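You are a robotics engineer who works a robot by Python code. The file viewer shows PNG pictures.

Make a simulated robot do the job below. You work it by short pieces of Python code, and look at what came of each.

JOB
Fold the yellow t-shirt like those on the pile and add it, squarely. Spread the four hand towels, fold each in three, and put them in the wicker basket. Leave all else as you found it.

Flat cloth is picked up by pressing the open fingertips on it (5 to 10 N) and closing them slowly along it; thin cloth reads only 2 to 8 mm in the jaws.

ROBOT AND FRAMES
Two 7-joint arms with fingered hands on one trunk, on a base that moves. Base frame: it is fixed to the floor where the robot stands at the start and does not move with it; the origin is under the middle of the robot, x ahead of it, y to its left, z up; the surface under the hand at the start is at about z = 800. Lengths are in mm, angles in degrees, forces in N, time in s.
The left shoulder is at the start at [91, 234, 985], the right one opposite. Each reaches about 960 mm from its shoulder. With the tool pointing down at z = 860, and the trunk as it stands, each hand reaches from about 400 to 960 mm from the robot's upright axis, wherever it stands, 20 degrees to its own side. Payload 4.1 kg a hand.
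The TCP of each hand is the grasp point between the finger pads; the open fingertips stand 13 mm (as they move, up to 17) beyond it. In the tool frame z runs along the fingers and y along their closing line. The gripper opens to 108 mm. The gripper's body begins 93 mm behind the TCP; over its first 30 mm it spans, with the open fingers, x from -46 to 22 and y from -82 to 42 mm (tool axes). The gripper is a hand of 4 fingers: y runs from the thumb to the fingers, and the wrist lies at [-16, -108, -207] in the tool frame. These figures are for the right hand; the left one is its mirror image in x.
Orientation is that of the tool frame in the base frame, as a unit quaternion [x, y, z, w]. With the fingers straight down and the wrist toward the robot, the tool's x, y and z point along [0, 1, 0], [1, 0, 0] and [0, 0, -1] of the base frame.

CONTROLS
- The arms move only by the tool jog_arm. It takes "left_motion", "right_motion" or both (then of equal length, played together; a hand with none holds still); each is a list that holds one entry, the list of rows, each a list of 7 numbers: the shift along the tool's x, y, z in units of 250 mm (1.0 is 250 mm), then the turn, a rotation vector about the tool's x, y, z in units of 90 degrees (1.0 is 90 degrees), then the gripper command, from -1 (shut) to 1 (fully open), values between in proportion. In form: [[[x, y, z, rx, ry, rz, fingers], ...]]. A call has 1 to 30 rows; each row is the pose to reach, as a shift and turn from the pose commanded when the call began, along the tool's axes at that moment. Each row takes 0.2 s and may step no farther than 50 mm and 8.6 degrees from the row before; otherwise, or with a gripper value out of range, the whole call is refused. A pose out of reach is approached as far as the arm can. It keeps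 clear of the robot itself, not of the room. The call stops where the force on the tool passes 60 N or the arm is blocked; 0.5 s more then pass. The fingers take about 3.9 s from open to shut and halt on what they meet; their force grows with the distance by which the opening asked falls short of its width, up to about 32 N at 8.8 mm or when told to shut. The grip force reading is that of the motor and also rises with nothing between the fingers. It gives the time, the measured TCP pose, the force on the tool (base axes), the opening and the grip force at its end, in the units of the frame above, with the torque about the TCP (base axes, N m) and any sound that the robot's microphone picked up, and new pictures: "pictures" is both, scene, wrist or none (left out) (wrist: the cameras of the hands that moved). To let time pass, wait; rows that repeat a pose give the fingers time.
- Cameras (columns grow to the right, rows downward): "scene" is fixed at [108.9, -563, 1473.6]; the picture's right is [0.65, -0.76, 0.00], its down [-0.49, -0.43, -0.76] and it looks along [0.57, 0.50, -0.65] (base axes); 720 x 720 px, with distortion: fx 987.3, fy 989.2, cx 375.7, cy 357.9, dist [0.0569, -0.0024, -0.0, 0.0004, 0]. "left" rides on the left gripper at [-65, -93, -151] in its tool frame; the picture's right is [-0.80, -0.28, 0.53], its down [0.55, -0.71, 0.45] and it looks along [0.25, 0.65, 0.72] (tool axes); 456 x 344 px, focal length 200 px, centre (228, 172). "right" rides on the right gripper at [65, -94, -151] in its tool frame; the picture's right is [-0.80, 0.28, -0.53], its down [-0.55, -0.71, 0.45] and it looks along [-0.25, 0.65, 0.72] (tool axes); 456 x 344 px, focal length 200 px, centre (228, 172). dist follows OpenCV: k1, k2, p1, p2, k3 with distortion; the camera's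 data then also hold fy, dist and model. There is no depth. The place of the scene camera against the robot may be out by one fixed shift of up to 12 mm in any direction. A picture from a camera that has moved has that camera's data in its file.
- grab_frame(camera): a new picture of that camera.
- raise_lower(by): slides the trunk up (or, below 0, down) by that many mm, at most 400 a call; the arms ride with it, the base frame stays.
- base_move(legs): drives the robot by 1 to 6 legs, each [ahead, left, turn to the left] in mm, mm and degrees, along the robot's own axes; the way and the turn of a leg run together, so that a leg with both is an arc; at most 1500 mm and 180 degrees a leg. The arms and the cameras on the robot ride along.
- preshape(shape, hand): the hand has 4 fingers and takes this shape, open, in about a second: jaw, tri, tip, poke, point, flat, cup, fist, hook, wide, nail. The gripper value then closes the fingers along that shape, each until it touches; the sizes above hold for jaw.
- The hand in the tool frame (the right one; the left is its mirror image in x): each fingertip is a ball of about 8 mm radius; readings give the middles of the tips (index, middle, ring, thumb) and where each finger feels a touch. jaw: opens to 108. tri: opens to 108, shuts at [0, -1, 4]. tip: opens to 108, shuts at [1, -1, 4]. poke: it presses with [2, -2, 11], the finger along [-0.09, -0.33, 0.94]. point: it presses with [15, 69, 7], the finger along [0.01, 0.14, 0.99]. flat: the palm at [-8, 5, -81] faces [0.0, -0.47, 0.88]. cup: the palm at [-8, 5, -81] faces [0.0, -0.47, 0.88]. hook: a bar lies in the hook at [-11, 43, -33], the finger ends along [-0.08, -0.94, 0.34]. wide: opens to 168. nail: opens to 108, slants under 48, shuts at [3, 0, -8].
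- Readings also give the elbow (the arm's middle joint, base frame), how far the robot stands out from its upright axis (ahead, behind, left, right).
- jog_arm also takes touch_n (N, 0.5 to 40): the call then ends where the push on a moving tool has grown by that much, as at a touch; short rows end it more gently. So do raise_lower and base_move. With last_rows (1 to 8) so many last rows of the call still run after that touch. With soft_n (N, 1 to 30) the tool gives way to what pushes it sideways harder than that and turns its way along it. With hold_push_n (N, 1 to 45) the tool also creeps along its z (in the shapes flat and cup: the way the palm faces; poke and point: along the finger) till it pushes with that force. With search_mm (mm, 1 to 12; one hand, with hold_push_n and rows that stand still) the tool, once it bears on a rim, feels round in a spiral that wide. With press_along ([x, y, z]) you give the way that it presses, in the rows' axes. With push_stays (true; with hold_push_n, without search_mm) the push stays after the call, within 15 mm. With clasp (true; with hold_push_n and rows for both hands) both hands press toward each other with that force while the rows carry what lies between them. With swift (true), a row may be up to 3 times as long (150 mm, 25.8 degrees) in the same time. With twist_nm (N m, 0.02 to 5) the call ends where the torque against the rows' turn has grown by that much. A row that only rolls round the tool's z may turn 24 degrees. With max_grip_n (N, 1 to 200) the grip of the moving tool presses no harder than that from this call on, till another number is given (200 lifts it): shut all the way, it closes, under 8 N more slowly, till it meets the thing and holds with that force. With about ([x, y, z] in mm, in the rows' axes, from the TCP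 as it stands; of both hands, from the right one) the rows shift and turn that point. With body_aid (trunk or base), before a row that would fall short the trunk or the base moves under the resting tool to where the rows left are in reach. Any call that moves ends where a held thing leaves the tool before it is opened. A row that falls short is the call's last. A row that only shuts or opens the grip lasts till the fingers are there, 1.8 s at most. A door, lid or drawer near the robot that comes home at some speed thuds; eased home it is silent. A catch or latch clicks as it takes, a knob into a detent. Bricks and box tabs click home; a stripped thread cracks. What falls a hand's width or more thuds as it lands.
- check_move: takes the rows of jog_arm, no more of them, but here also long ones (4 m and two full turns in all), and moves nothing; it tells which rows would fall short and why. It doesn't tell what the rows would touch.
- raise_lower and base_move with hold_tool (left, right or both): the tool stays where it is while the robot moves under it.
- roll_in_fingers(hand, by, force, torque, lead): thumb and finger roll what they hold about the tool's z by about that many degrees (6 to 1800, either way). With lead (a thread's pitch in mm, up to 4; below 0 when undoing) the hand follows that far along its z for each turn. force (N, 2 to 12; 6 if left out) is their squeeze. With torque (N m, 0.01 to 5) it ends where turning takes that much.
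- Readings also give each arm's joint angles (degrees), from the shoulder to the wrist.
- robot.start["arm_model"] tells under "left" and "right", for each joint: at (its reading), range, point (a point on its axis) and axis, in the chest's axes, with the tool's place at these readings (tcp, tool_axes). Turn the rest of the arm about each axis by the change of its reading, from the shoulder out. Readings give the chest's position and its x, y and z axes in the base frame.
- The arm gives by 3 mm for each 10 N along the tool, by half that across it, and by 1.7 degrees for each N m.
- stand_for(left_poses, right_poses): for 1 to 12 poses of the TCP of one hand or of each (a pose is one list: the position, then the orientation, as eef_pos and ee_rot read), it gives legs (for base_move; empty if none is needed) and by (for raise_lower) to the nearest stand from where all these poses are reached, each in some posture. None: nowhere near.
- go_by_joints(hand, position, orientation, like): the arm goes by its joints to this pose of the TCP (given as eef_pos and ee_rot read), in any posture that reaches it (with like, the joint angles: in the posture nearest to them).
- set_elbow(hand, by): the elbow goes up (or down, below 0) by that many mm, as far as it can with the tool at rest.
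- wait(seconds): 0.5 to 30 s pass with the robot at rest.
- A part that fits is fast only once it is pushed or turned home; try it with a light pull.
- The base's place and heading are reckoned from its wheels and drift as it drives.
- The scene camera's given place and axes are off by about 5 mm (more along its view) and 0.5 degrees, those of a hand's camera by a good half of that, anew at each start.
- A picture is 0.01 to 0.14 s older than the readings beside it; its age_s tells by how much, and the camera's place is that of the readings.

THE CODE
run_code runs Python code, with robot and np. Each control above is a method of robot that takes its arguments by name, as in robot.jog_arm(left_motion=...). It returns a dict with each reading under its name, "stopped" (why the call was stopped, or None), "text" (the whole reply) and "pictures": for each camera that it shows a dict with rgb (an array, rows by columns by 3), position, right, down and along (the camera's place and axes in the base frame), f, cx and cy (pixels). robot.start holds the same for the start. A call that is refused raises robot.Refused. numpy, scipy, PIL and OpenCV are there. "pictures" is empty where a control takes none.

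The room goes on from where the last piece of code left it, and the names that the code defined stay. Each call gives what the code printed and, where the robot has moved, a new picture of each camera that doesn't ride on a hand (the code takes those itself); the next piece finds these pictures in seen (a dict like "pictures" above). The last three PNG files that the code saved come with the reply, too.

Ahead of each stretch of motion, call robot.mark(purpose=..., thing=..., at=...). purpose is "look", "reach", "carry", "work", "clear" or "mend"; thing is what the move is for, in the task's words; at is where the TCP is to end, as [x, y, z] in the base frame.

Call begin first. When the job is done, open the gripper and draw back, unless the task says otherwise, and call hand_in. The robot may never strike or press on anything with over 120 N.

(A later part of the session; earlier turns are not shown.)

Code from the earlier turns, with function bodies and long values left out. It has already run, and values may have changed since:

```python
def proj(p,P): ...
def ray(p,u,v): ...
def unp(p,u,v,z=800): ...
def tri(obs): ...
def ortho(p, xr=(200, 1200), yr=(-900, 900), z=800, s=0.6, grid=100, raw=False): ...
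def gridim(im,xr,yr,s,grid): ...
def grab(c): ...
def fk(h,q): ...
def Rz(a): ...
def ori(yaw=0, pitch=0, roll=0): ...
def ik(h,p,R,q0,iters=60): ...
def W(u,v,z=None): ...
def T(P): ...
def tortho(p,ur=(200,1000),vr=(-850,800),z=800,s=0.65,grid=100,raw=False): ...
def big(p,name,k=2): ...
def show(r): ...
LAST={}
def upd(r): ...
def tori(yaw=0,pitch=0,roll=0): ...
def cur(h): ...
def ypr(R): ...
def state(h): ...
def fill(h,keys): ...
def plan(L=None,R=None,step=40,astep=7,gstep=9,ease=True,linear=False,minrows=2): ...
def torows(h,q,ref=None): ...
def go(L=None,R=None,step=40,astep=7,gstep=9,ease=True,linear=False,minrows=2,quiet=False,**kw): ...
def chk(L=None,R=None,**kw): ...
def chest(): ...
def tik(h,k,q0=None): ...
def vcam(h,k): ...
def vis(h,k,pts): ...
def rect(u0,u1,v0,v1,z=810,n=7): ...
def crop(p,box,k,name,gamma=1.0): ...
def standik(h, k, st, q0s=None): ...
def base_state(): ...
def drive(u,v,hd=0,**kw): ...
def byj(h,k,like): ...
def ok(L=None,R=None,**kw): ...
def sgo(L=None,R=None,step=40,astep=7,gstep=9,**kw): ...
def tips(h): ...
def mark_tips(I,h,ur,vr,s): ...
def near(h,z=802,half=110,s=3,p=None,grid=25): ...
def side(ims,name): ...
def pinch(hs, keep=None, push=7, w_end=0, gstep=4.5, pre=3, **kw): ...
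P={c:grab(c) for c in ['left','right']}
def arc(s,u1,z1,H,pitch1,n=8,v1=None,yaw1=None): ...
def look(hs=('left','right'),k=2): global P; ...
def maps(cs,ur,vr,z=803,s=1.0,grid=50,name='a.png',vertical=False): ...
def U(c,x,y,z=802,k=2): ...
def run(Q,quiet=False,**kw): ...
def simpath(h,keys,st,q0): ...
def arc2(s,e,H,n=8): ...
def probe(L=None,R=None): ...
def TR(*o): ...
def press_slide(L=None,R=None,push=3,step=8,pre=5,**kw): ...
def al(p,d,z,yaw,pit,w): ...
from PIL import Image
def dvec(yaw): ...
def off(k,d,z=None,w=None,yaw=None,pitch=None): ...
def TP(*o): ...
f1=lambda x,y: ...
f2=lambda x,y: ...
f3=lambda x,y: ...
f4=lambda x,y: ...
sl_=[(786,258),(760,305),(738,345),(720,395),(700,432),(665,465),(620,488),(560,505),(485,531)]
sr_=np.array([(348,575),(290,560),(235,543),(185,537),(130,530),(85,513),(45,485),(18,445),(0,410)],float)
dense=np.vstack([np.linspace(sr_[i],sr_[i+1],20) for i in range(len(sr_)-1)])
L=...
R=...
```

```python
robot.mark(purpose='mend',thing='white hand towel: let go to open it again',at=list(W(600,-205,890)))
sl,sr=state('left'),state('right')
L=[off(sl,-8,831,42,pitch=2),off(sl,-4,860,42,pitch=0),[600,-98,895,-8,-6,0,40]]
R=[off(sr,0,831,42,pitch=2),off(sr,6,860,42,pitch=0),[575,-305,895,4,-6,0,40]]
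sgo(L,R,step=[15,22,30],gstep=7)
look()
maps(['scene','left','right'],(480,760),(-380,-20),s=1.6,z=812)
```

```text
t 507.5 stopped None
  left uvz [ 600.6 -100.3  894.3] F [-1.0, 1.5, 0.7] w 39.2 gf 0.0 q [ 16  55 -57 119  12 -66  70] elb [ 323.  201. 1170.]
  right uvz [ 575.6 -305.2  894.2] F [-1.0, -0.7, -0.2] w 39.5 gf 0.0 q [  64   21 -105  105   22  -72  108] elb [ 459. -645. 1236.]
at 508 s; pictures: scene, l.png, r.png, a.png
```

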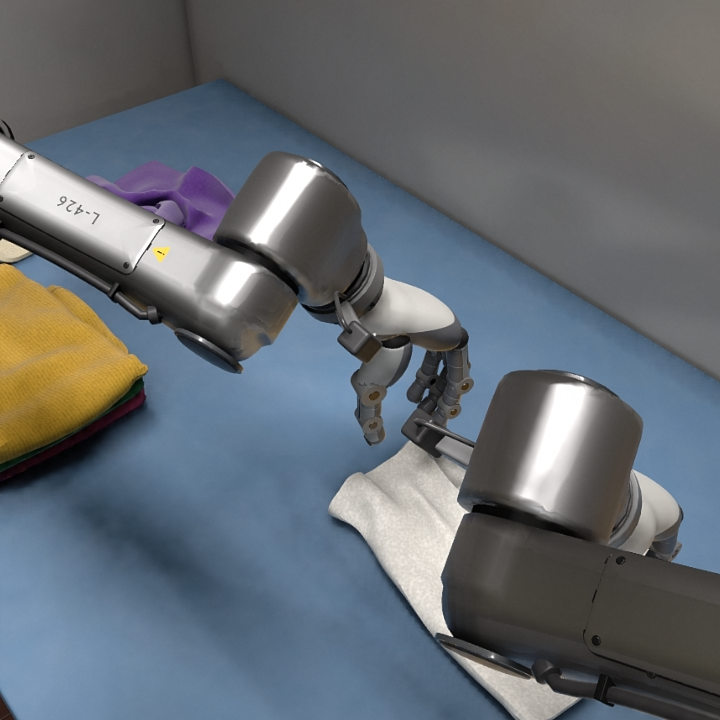

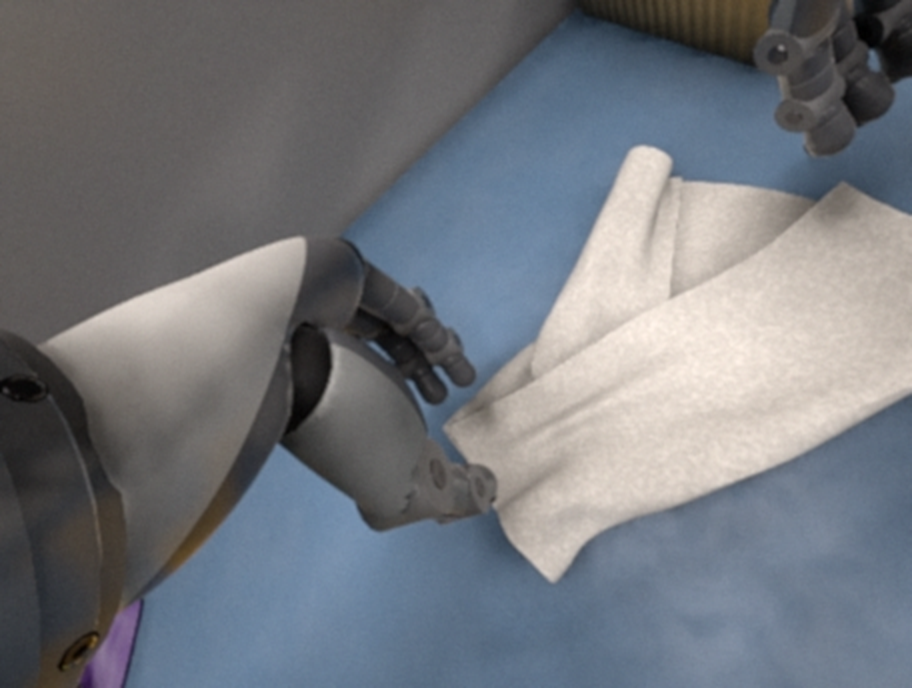

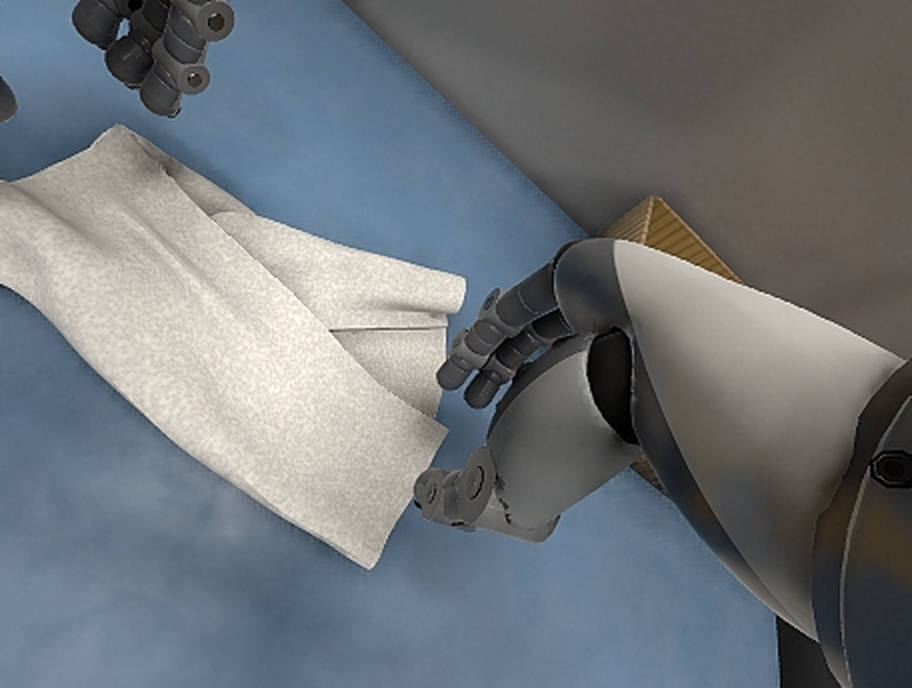

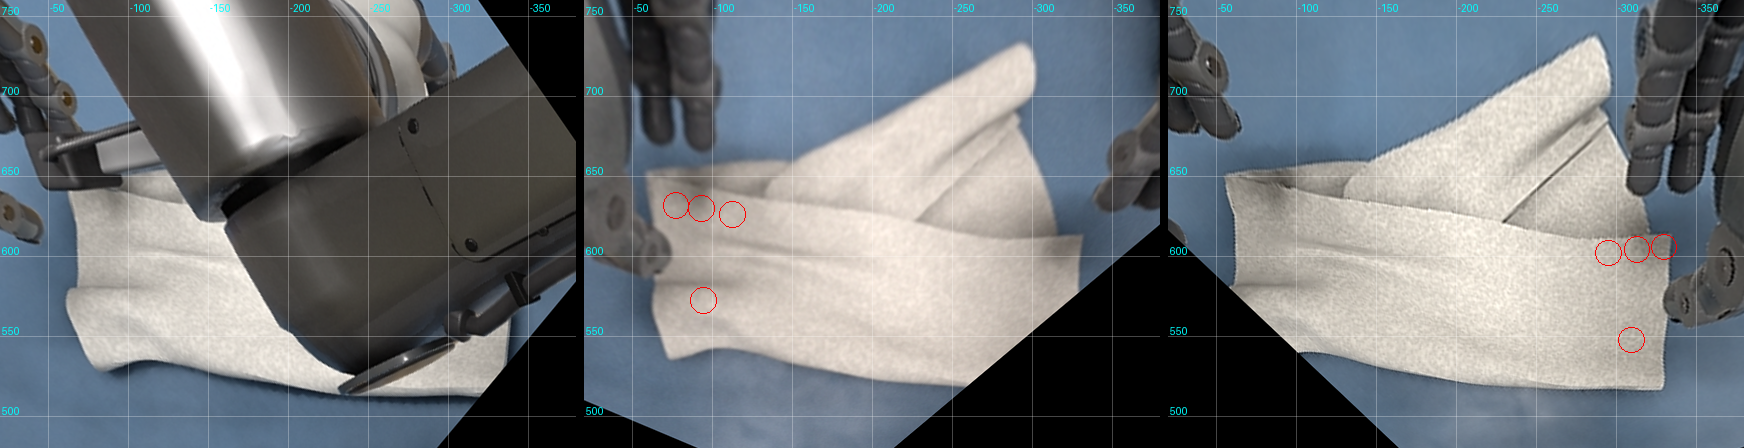

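```python
print(TR(('left',846,182),('right',448,430)),TR(('left',444,428),('right',119,124)),TR(('left',535,378),('right',213,214)),TR(('left',670,297),('right',330,330)))
crop(P['left'],(200,160,300,300),7,'a.png',1.4); crop(P['right'],(20,50,130,150),8,'b.png',1.4); side([Image.open('a.png'),Image.open('b.png')],'a.png')
```

```text
(array([ 614., -336.,  807.]), array([1.1, 1.1])) (array([645., -63., 821.]), array([0.4, 0.4])) (array([ 632., -134.,  822.]), array([0.9, 0.9])) (array([ 625., -230.,  805.]), array([0.2, 0.2]))
at 508 s; pictures: b.png, a.png
```

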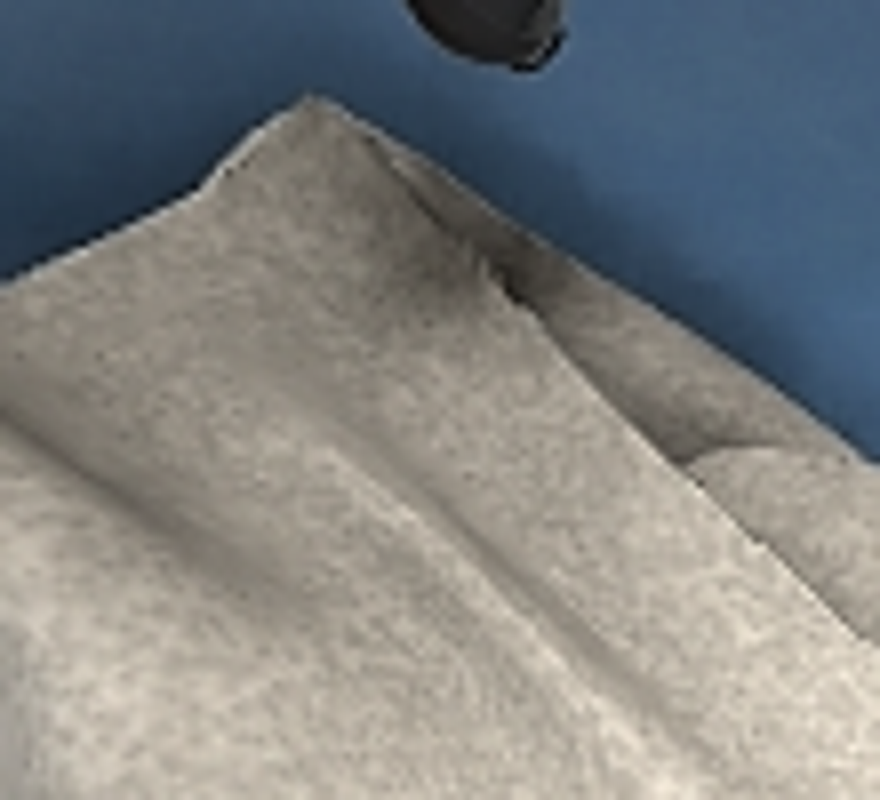

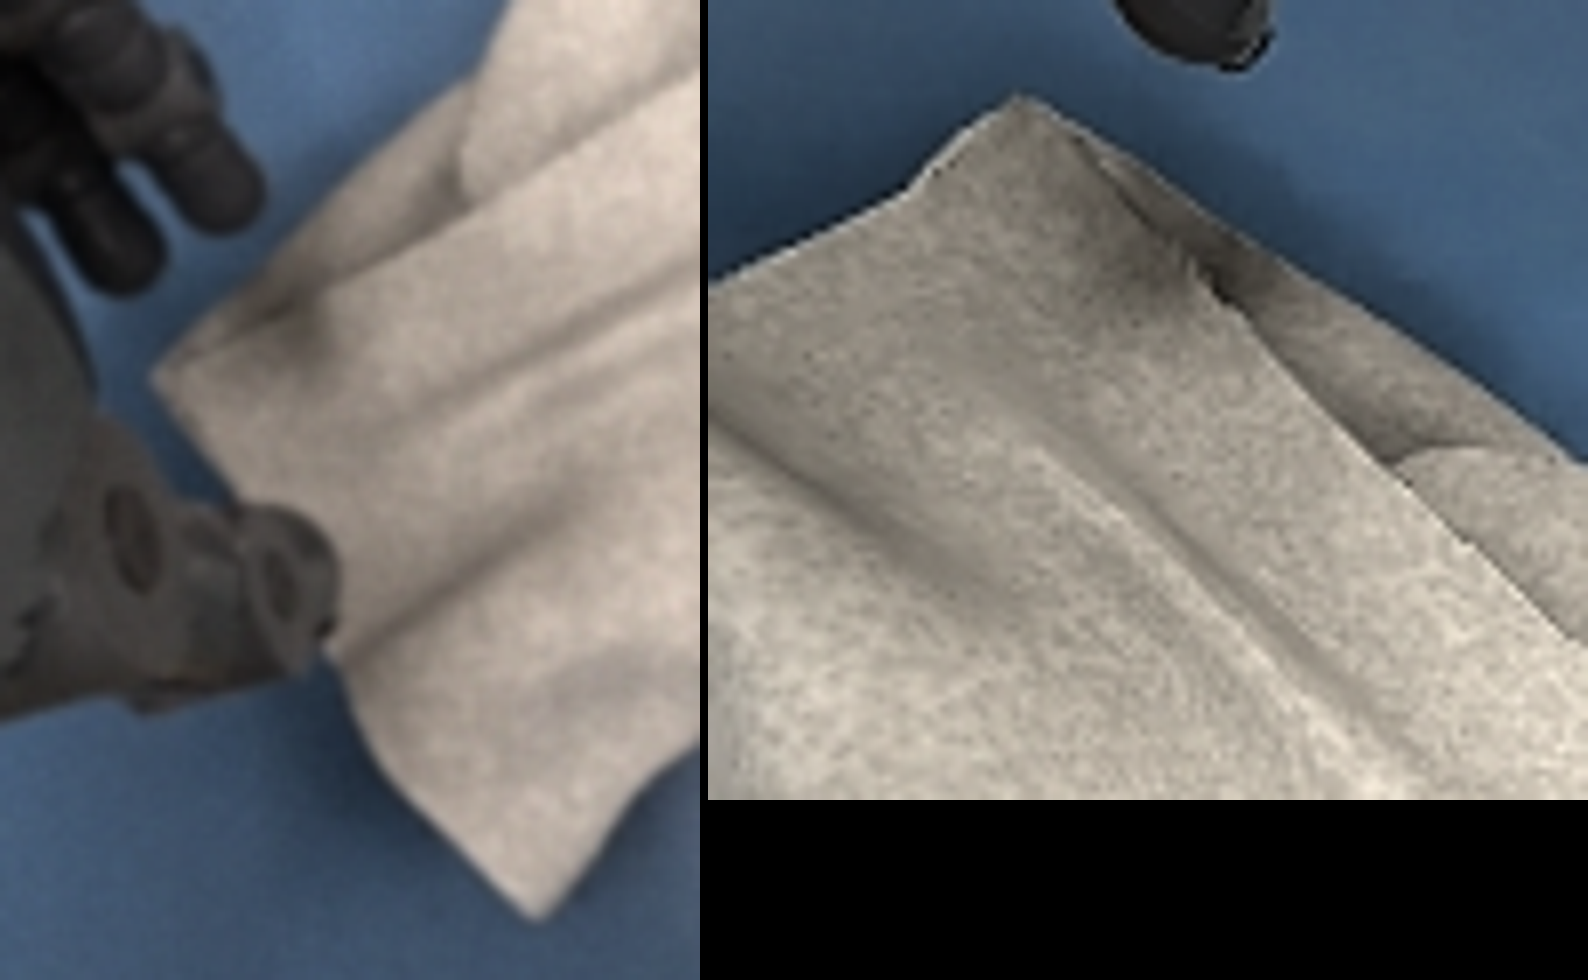

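```python
robot.mark(purpose='mend',thing='white hand towel: pinch the top flap at its corners',at=list(W(595,-203,822)))
L=[[613,-89,850,-10,5,0,40],[615,-88,827,-10,6,0,40],[599,-85,827,-10,3,0,0],[599,-85,827,-10,3,0,0]]
R=[[578,-315,865,0,0,0,44],[580,-318,840,0,2,0,44],[580,-318,821,0,2,0,44],[580,-318,821,0,2,0,44]]
sgo(L,R,step=[25,15,12,10],gstep=5,max_grip_n=16)
r=pinch(['right'],keep={'right':-0.6},push=5,pre=3,max_grip_n=18)
sl,sr=state('left'),state('right')
sgo([off(sl,-3,850),off(sl,-20,900)],[off(sr,-3,845),off(sr,-15,900)],step=[12,20])
look()
```

```text
t 510.7 stopped None
  left uvz [598.9 -84.4 826.7] F [1.5, -1.8, 1.0] w 11.8 gf 16.1 q [  7  51 -56 107  -8 -49  74] elb [ 272.  192. 1136.]
  right uvz [ 580.  -317.9  821.3] F [0.7, 0.1, 2.2] w 43.4 gf 0.1 q [  55   18 -109   93    7  -70  116] elb [ 426. -635. 1178.]
t 514.2 stopped None
  left uvz [598.9 -84.5 826.9] F [0.2, -2.2, 0.1] w 8.4 gf 15.7 q [  7  51 -56 107  -7 -49  74] elb [ 273.  192. 1136.]
  right uvz [ 569.1 -318.1  817.5] F [3.1, 1.0, 6.6] w 10.4 gf 18.1 q [  54   18 -110   94    5  -72  116] elb [ 420. -637. 1171.]
['left_fingertips: [[-7.2, 11.0, 4.0], [10.3, 9.4, 3.8], [27.1, 7.2, 0.8], [-1.3, -3.4, 0.7]]', 'right_fingertips: [[9.0, 14.6, 3.8], [-9.7, 13.0, 4.7], [-27.0, 8.2, -0.9], [2.3, -5.2, 0.4]]']
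t 516.9 stopped None
  left uvz [578.5 -81.1 900.8] F [-0.9, -1.0, -0.5] w 8.4 gf 15.9 q [  6  58 -54 122  -3 -58  74] elb [ 272.  225. 1173.]
  right uvz [ 552.3 -317.7  901.7] F [0.6, 1.4, -0.2] w 5.0 gf 18.0 q [  59   22 -106  110   10  -82  114] elb [ 440. -658. 1208.]
at 517 s; pictures: scene, l.png, r.png
```

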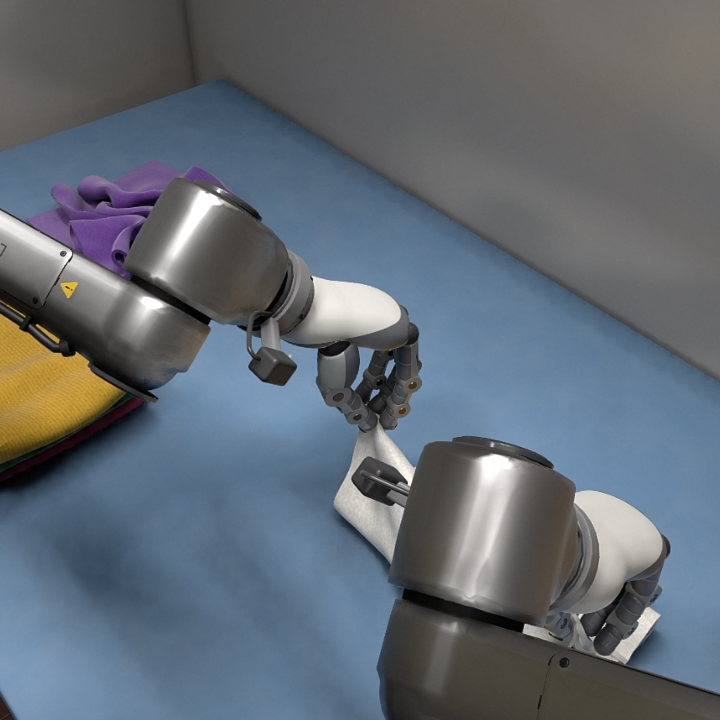

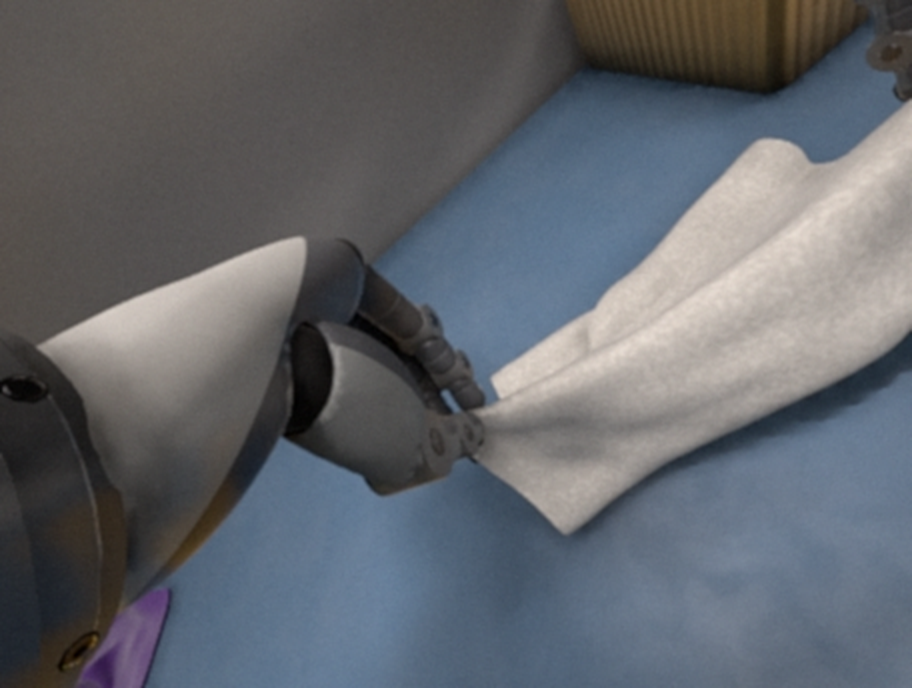

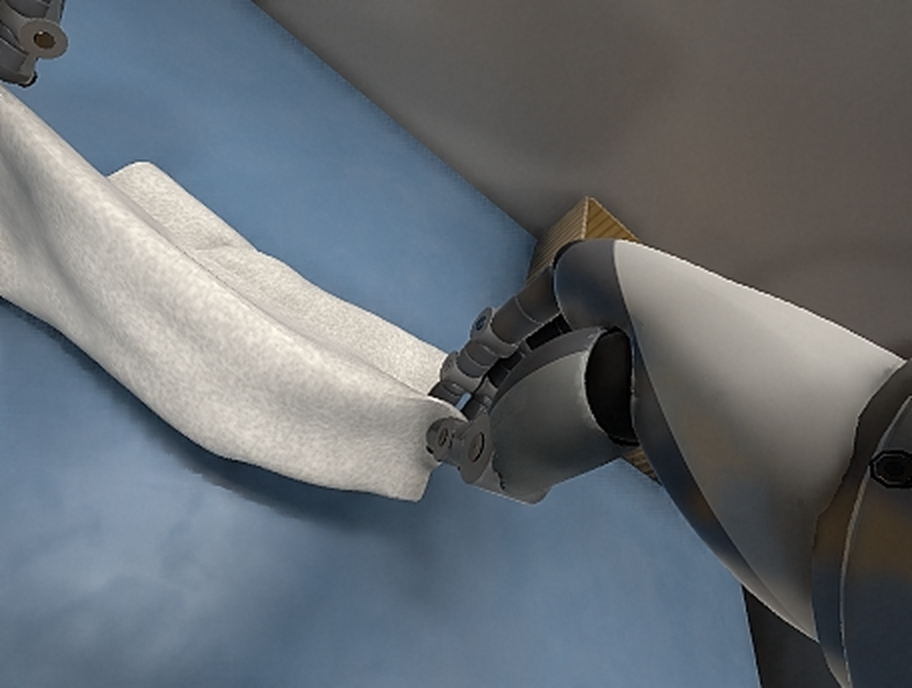

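```python
robot.mark(purpose='mend',thing='white hand towel: hang it open again',at=list(W(440,-200,1200)))
L=[[540,-83,990,-12,3,0],[470,-85,1120,-18,3,0],[420,-86,1195,-22,3,0]]
R=[[525,-316,990,4,3,0],[465,-317,1120,12,3,0],[420,-317,1195,16,3,0]]
simpath('left',L,base_state(),LAST['left_joint angles']); simpath('right',R,base_state(),LAST['right_joint angles'])
sgo(L,R,step=[28,35,30])
look()
```

```text
left [540 -83 990 -12   3   0] [  6  66 -53 139   1 -67  74] 0 [ 273.  257. 1218.]
   left [ 470  -85 1120  -18    3    0] [  85  101 -144  141  -40  -28  130] 63 [ 304.  280. 1495.]
   left [ 420  -86 1195  -22    3    0] [-15 136 -21 141 -51  -1 169] 69 [ 280.  194. 1652.]
   right [ 525 -316  990    4    3    0] [  64   26 -103  125   13  -90  112] 0 [ 455. -671. 1250.]
   right [ 465 -317 1120   12    3    0] [  44   20  -74  141   11 -112   77] 19 [ 388. -650. 1142.]
   right [ 420 -317 1195   16    3    0] [  77   21  -72  141   57 -112  102] 72 [ 501. -610. 1337.]
CHECK: left hand would fall short: row 6, 7, 8, 9, 10, 11, 12 (row 6: joint 3, 4 at its end (1 is at the shoulder); short by 8.0 mm and 0.0 degrees; the last pose is in reach with the trunk moved by -200.0 mm; with body_aid the robot looks for a place from which the rows are in reach) right hand would fall short: row 9, 10, 11, 12 (row 9: joint 4, 6 at its end (1 is at the shoulder); short by 21.0 mm and 1.0 degrees; another posture of the arm reaches the last pose; with body_aid t
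Traceback (most recent call last):
  File "code143", line 5, in <module>
    sgo(L,R,step=[28,35,30])
    ~~~^^^^^^^^^^^^^^^^^^^^^
  File "code13", line 12, in sgo
    assert ok(L,R,step=step,astep=astep,gstep=gstep)
           ~~^^^^^^^^^^^^^^^^^^^^^^^^^^^^^^^^^^^^^^^
AssertionError
at 517 s; pictures: scene
```

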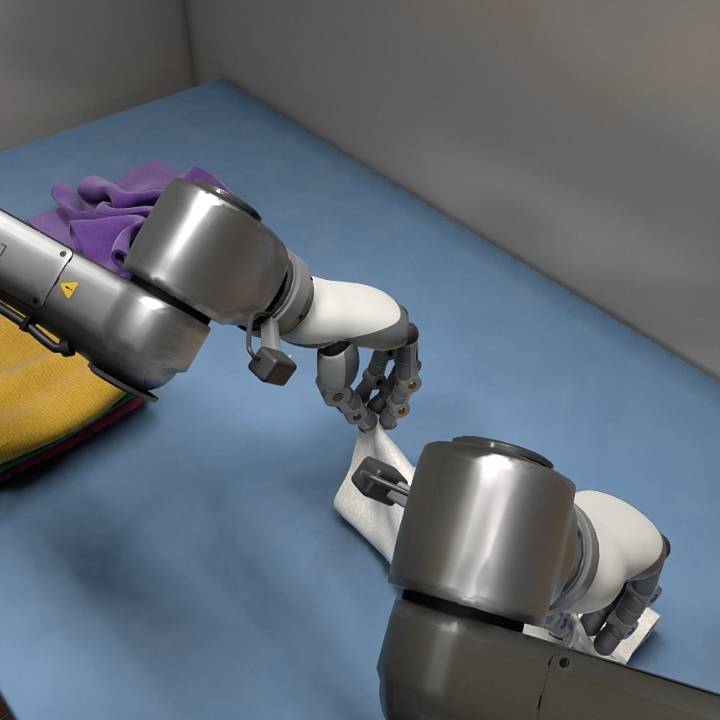

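```python
robot.mark(purpose='mend',thing='white hand towel: hang it open again',at=list(W(815,-200,1195)))
L=[[620,-83,990,-10,4,0],[720,-85,1120,-10,6,0],[815,-86,1195,-10,8,0]]
R=[[605,-316,990,2,4,0],[715,-317,1120,3,6,0],[815,-317,1195,4,8,0]]
sgo(L,R,step=[28,35,30])
look()
```

```text
t 520.5 stopped None
  left uvz [ 814.5  -86.  1195.4] F [1.3, 0.4, -1.5] w 8.4 gf 16.3 q [ 48  66 -45 114  43 -68  56] elb [ 447.  198. 1322.]
  right uvz [ 815.1 -317.  1194.9] F [1.0, 1.2, 0.3] w 3.6 gf 18.0 q [ 88  28 -85  92  44 -66  84] elb [ 503. -641. 1414.]
at 521 s; pictures: scene, l.png, r.png
```

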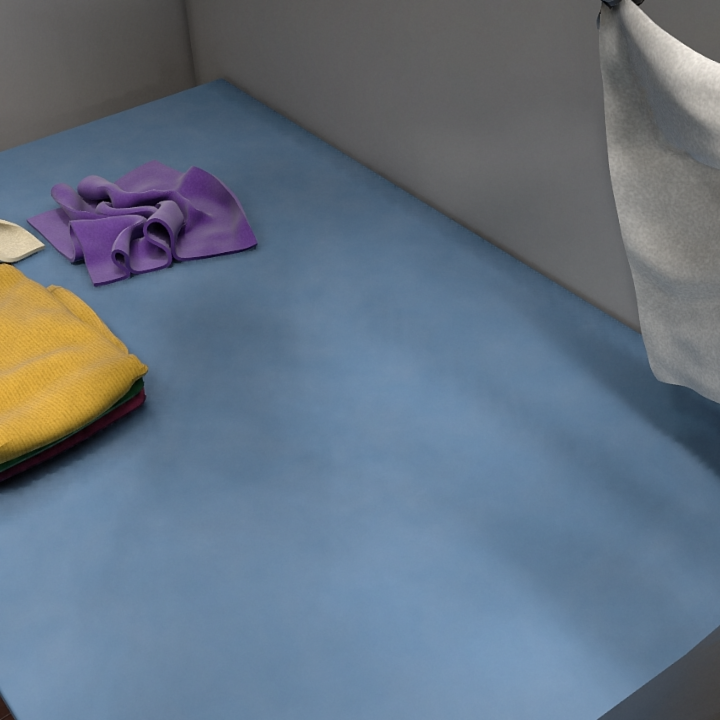

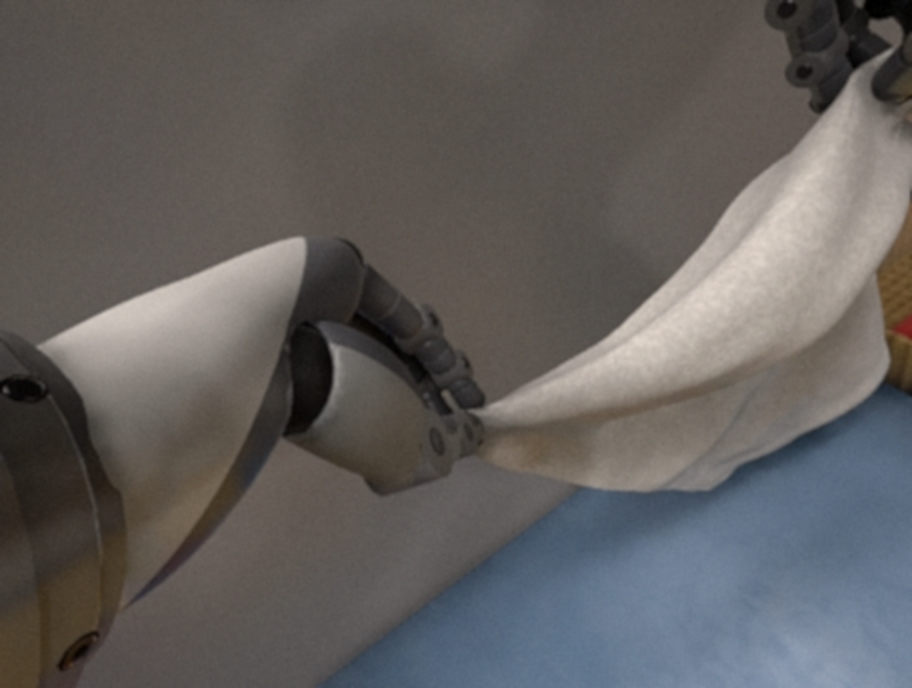

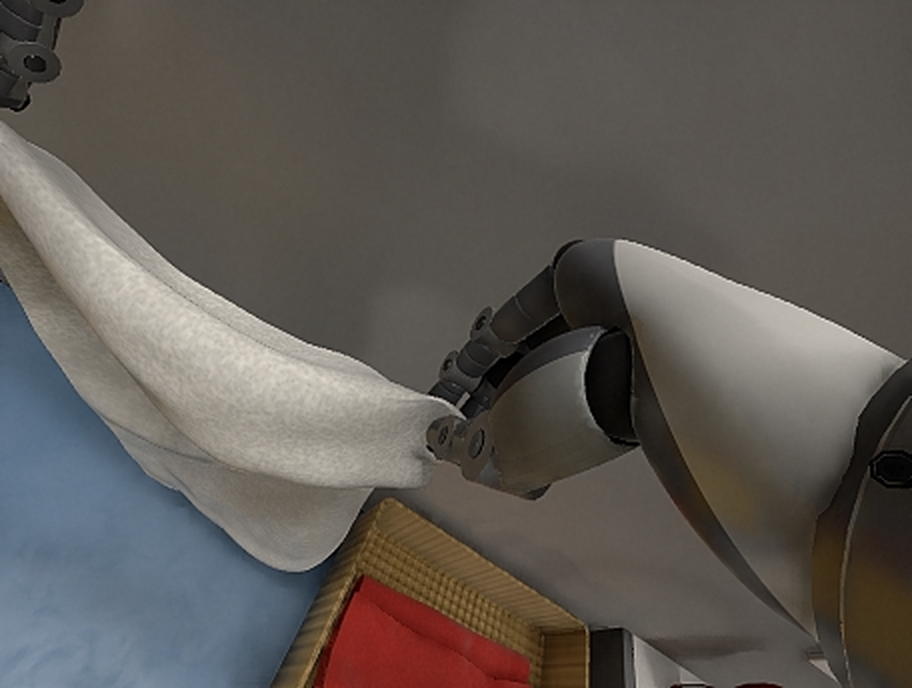

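```python
print(TR(('left',712,490),('scene',658,380)),TR(('left',712,490),('right',150,472)),TR(('left',886,378),('right',305,572)),TR(('left',880,275),('right',368,490)))
crop(P['left'],(300,10,456,260),4,'a.png',1.2); crop(P['right'],(40,130,260,300),4,'b.png',1.2); side([Image.open('a.png'),Image.open('b.png')],'a.png')
```

```text
(array([ 840., -182.,  853.]), array([2.5, 2.5])) (array([ 834., -179.,  872.]), array([1.3, 1.3])) (array([ 820., -351.,  887.]), array([2.4, 2.4])) (array([ 824., -325., 1060.]), array([11., 11.]))
at 521 s; pictures: b.png, a.png
```

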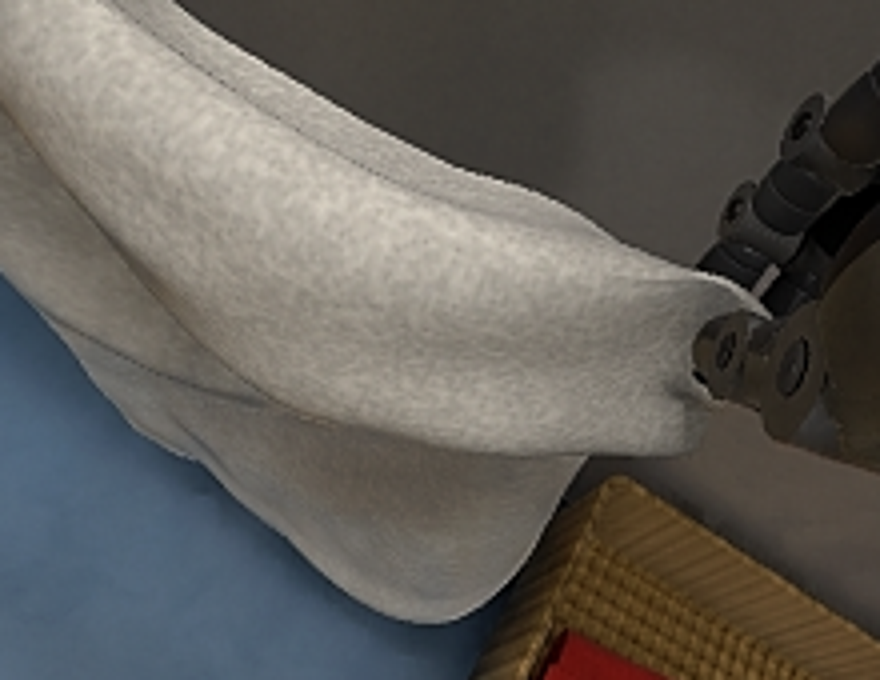

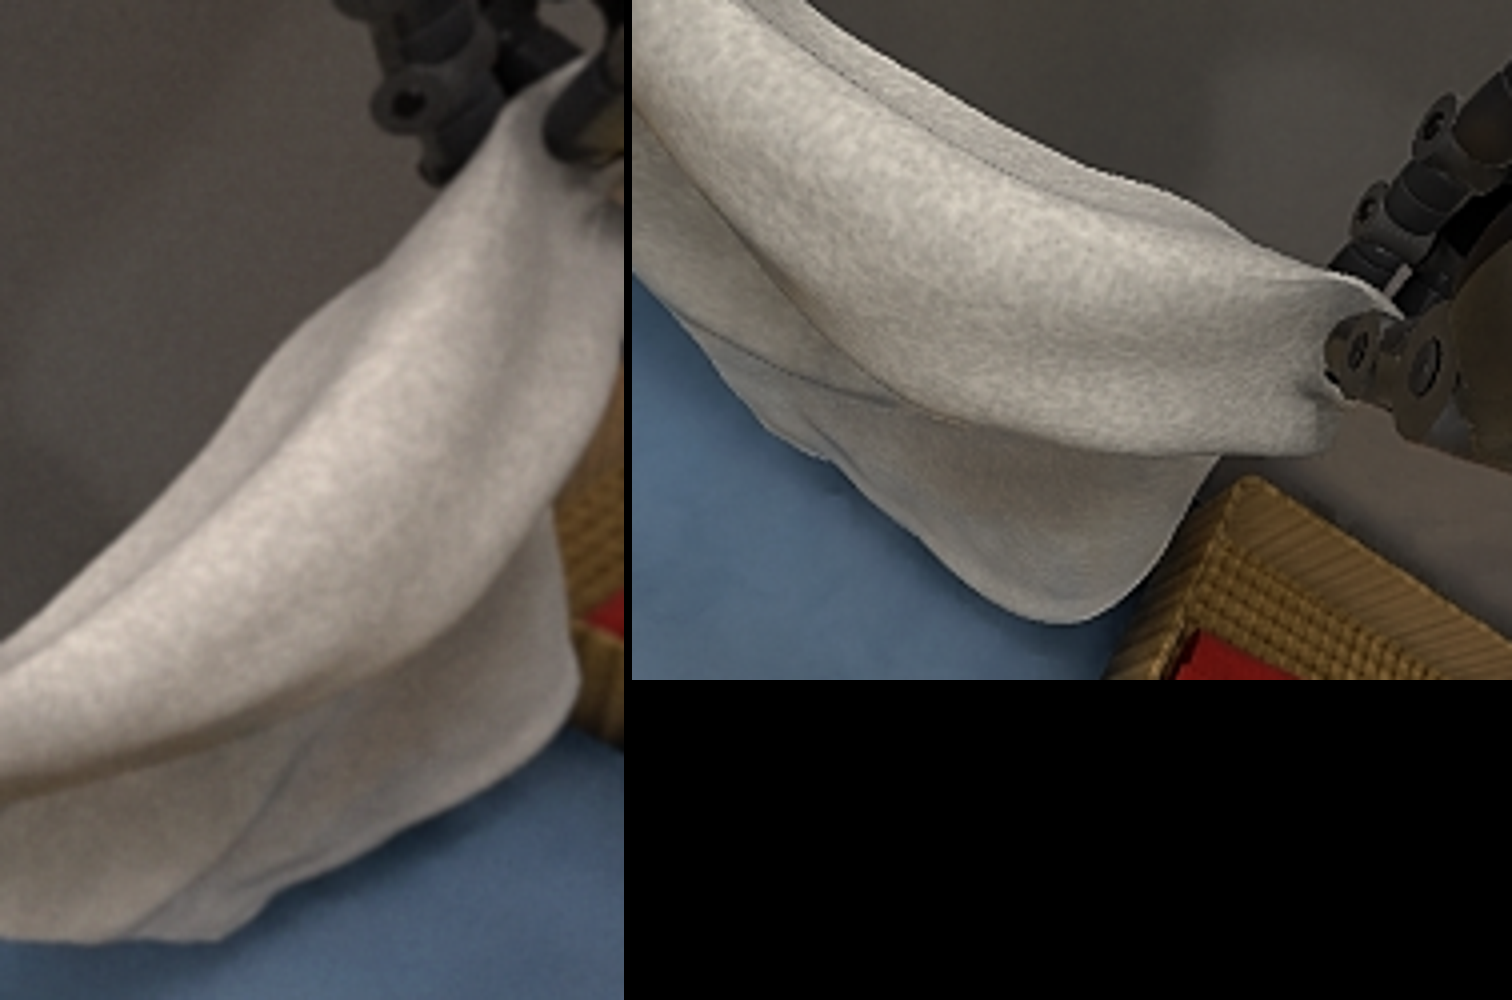

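```python
robot.mark(purpose='mend',thing='white hand towel: lay it out',at=list(W(480,-120,828)))
L=[[840,-20,1190,-10,8,0],[790,0,1140,-10,8,0],[600,0,975,-12,6,0],[490,0,865,-12,4,0],[455,0,828,-12,3,0]]
R=[[850,-245,1160,4,8,0],[825,-222,1100,5,8,0],[660,-218,935,8,6,0],[560,-216,852,10,4,0],[525,-216,830,10,3,0]]
sgo(L,R,step=[25,28,35,30,18])
look()
maps(['scene','left','right'],(380,880),(-380,60),s=1.2,z=804)
```

```text
t 525.7 stopped None
  left uvz [456.3  -1.6 826.7] F [1.6, -1.6, 0.8] w 8.4 gf 15.7 q [-23  55 -40 115 -20 -36  70] elb [ 108.  233. 1173.]
  right uvz [ 524.7 -216.3  830.4] F [1.2, -0.6, 3.1] w 3.6 gf 18.0 q [  54    8 -111   92    5  -74  112] elb [ 422. -568. 1159.]
at 526 s; pictures: scene, l.png, r.png, a.png
```

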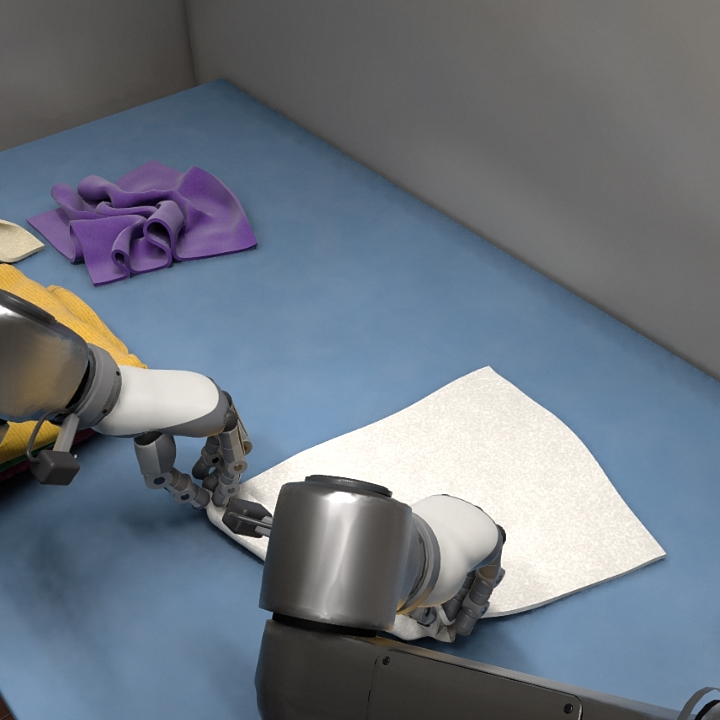

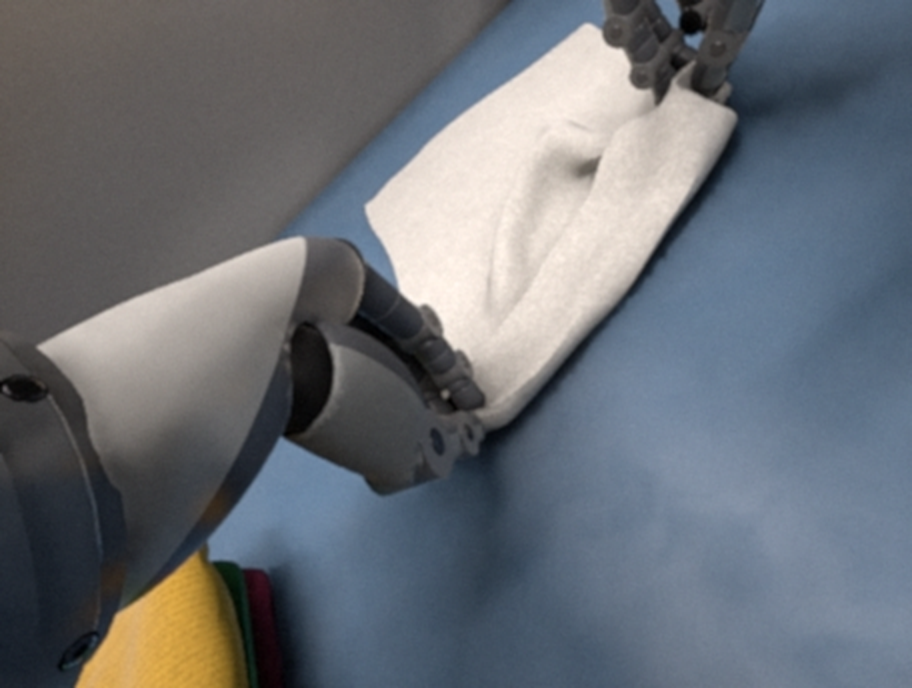

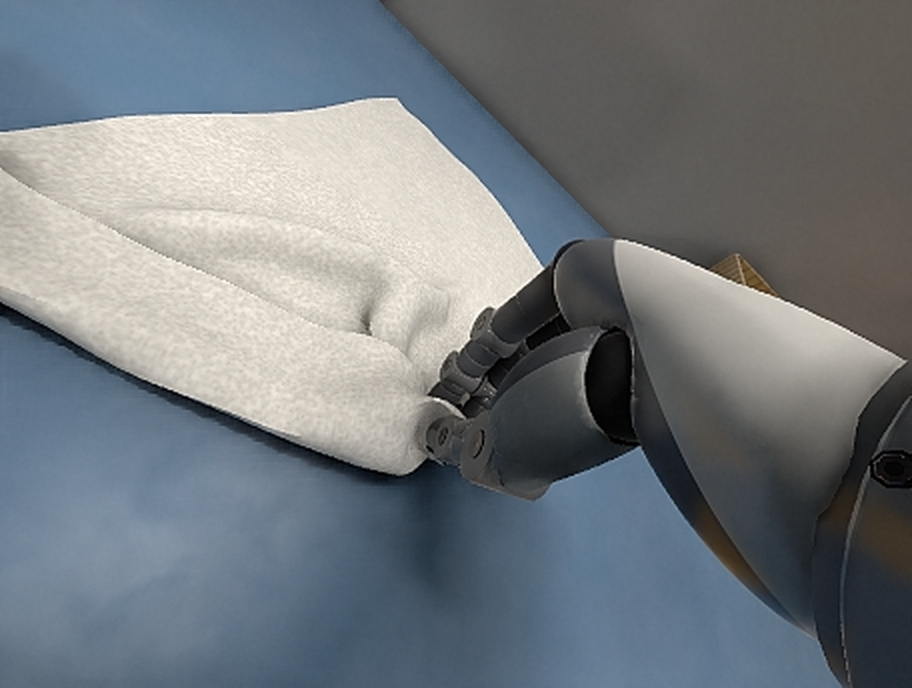

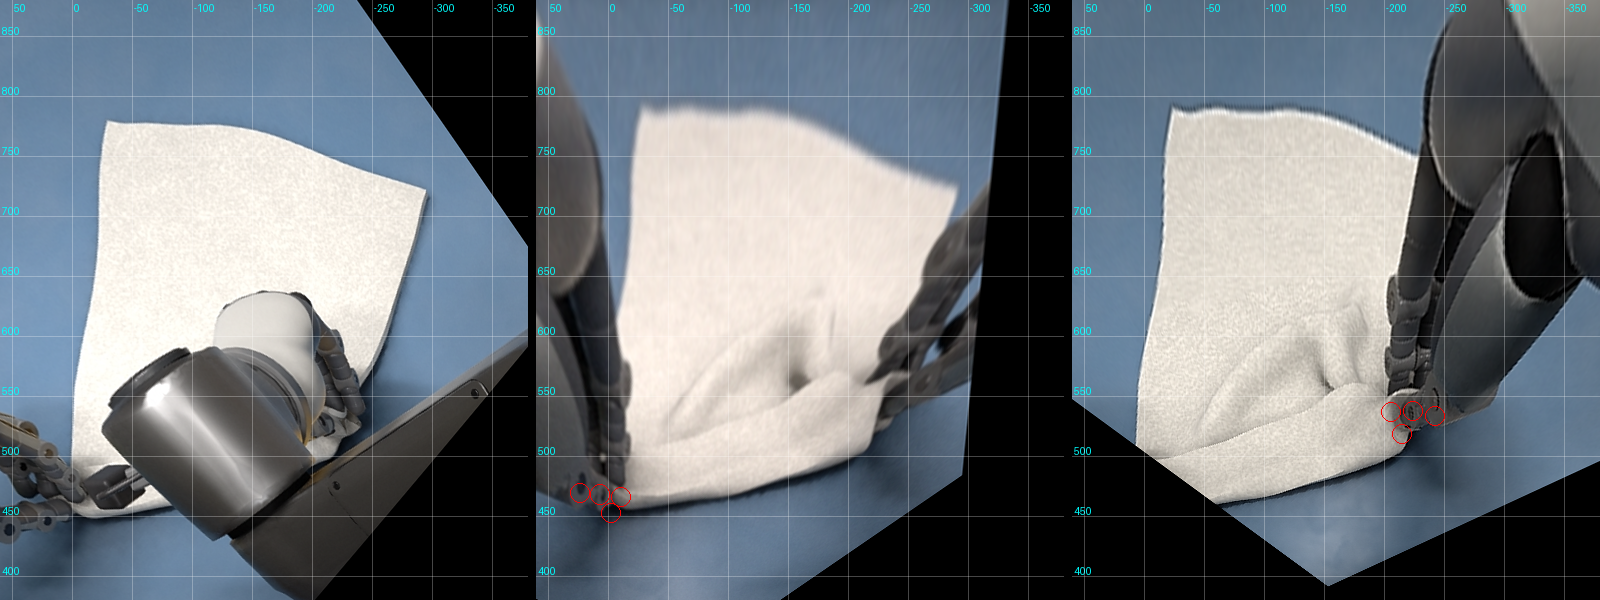

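```python
robot.mark(purpose='mend',thing='white hand towel, far corners',at=list(W(722,-153,815)))
sl,sr=state('left'),state('right')
L=[off(sl,-8,830,44,pitch=2),off(sl,-4,868,48),[690,-45,875,-10,1,0,48],[744,-52,842,-9,2,0,48],[746,-53,817,-9,2,0,48]]
R=[off(sr,0,835,44,pitch=2),off(sr,4,875,48),[655,-248,880,-6,1,0,48],[695,-257,842,-11,2,0,48],[696,-257,817,-11,2,0,48]]
sgo(L,R,step=[15,25,42,30,14],gstep=8)
look()
side([near('left',z=803,half=70,s=4,p=P['left']),near('right',z=803,half=70,s=4,p=P['right'])],'a.png')
```

```text
t 530.5 stopped None
  left uvz [745.5 -53.8 816.4] F [-1.1, -1.8, 0.8] w 47.0 gf 0.0 q [ 20  44 -50  84  13 -40  57] elb [ 355.  143. 1132.]
  right uvz [ 696.6 -257.1  816.7] F [0.4, 0.4, 2.4] w 47.6 gf 0.1 q [  57    1 -102   62   19  -64  110] elb [ 433. -520. 1173.]
at 531 s; pictures: scene, l.png, r.png, a.png
```

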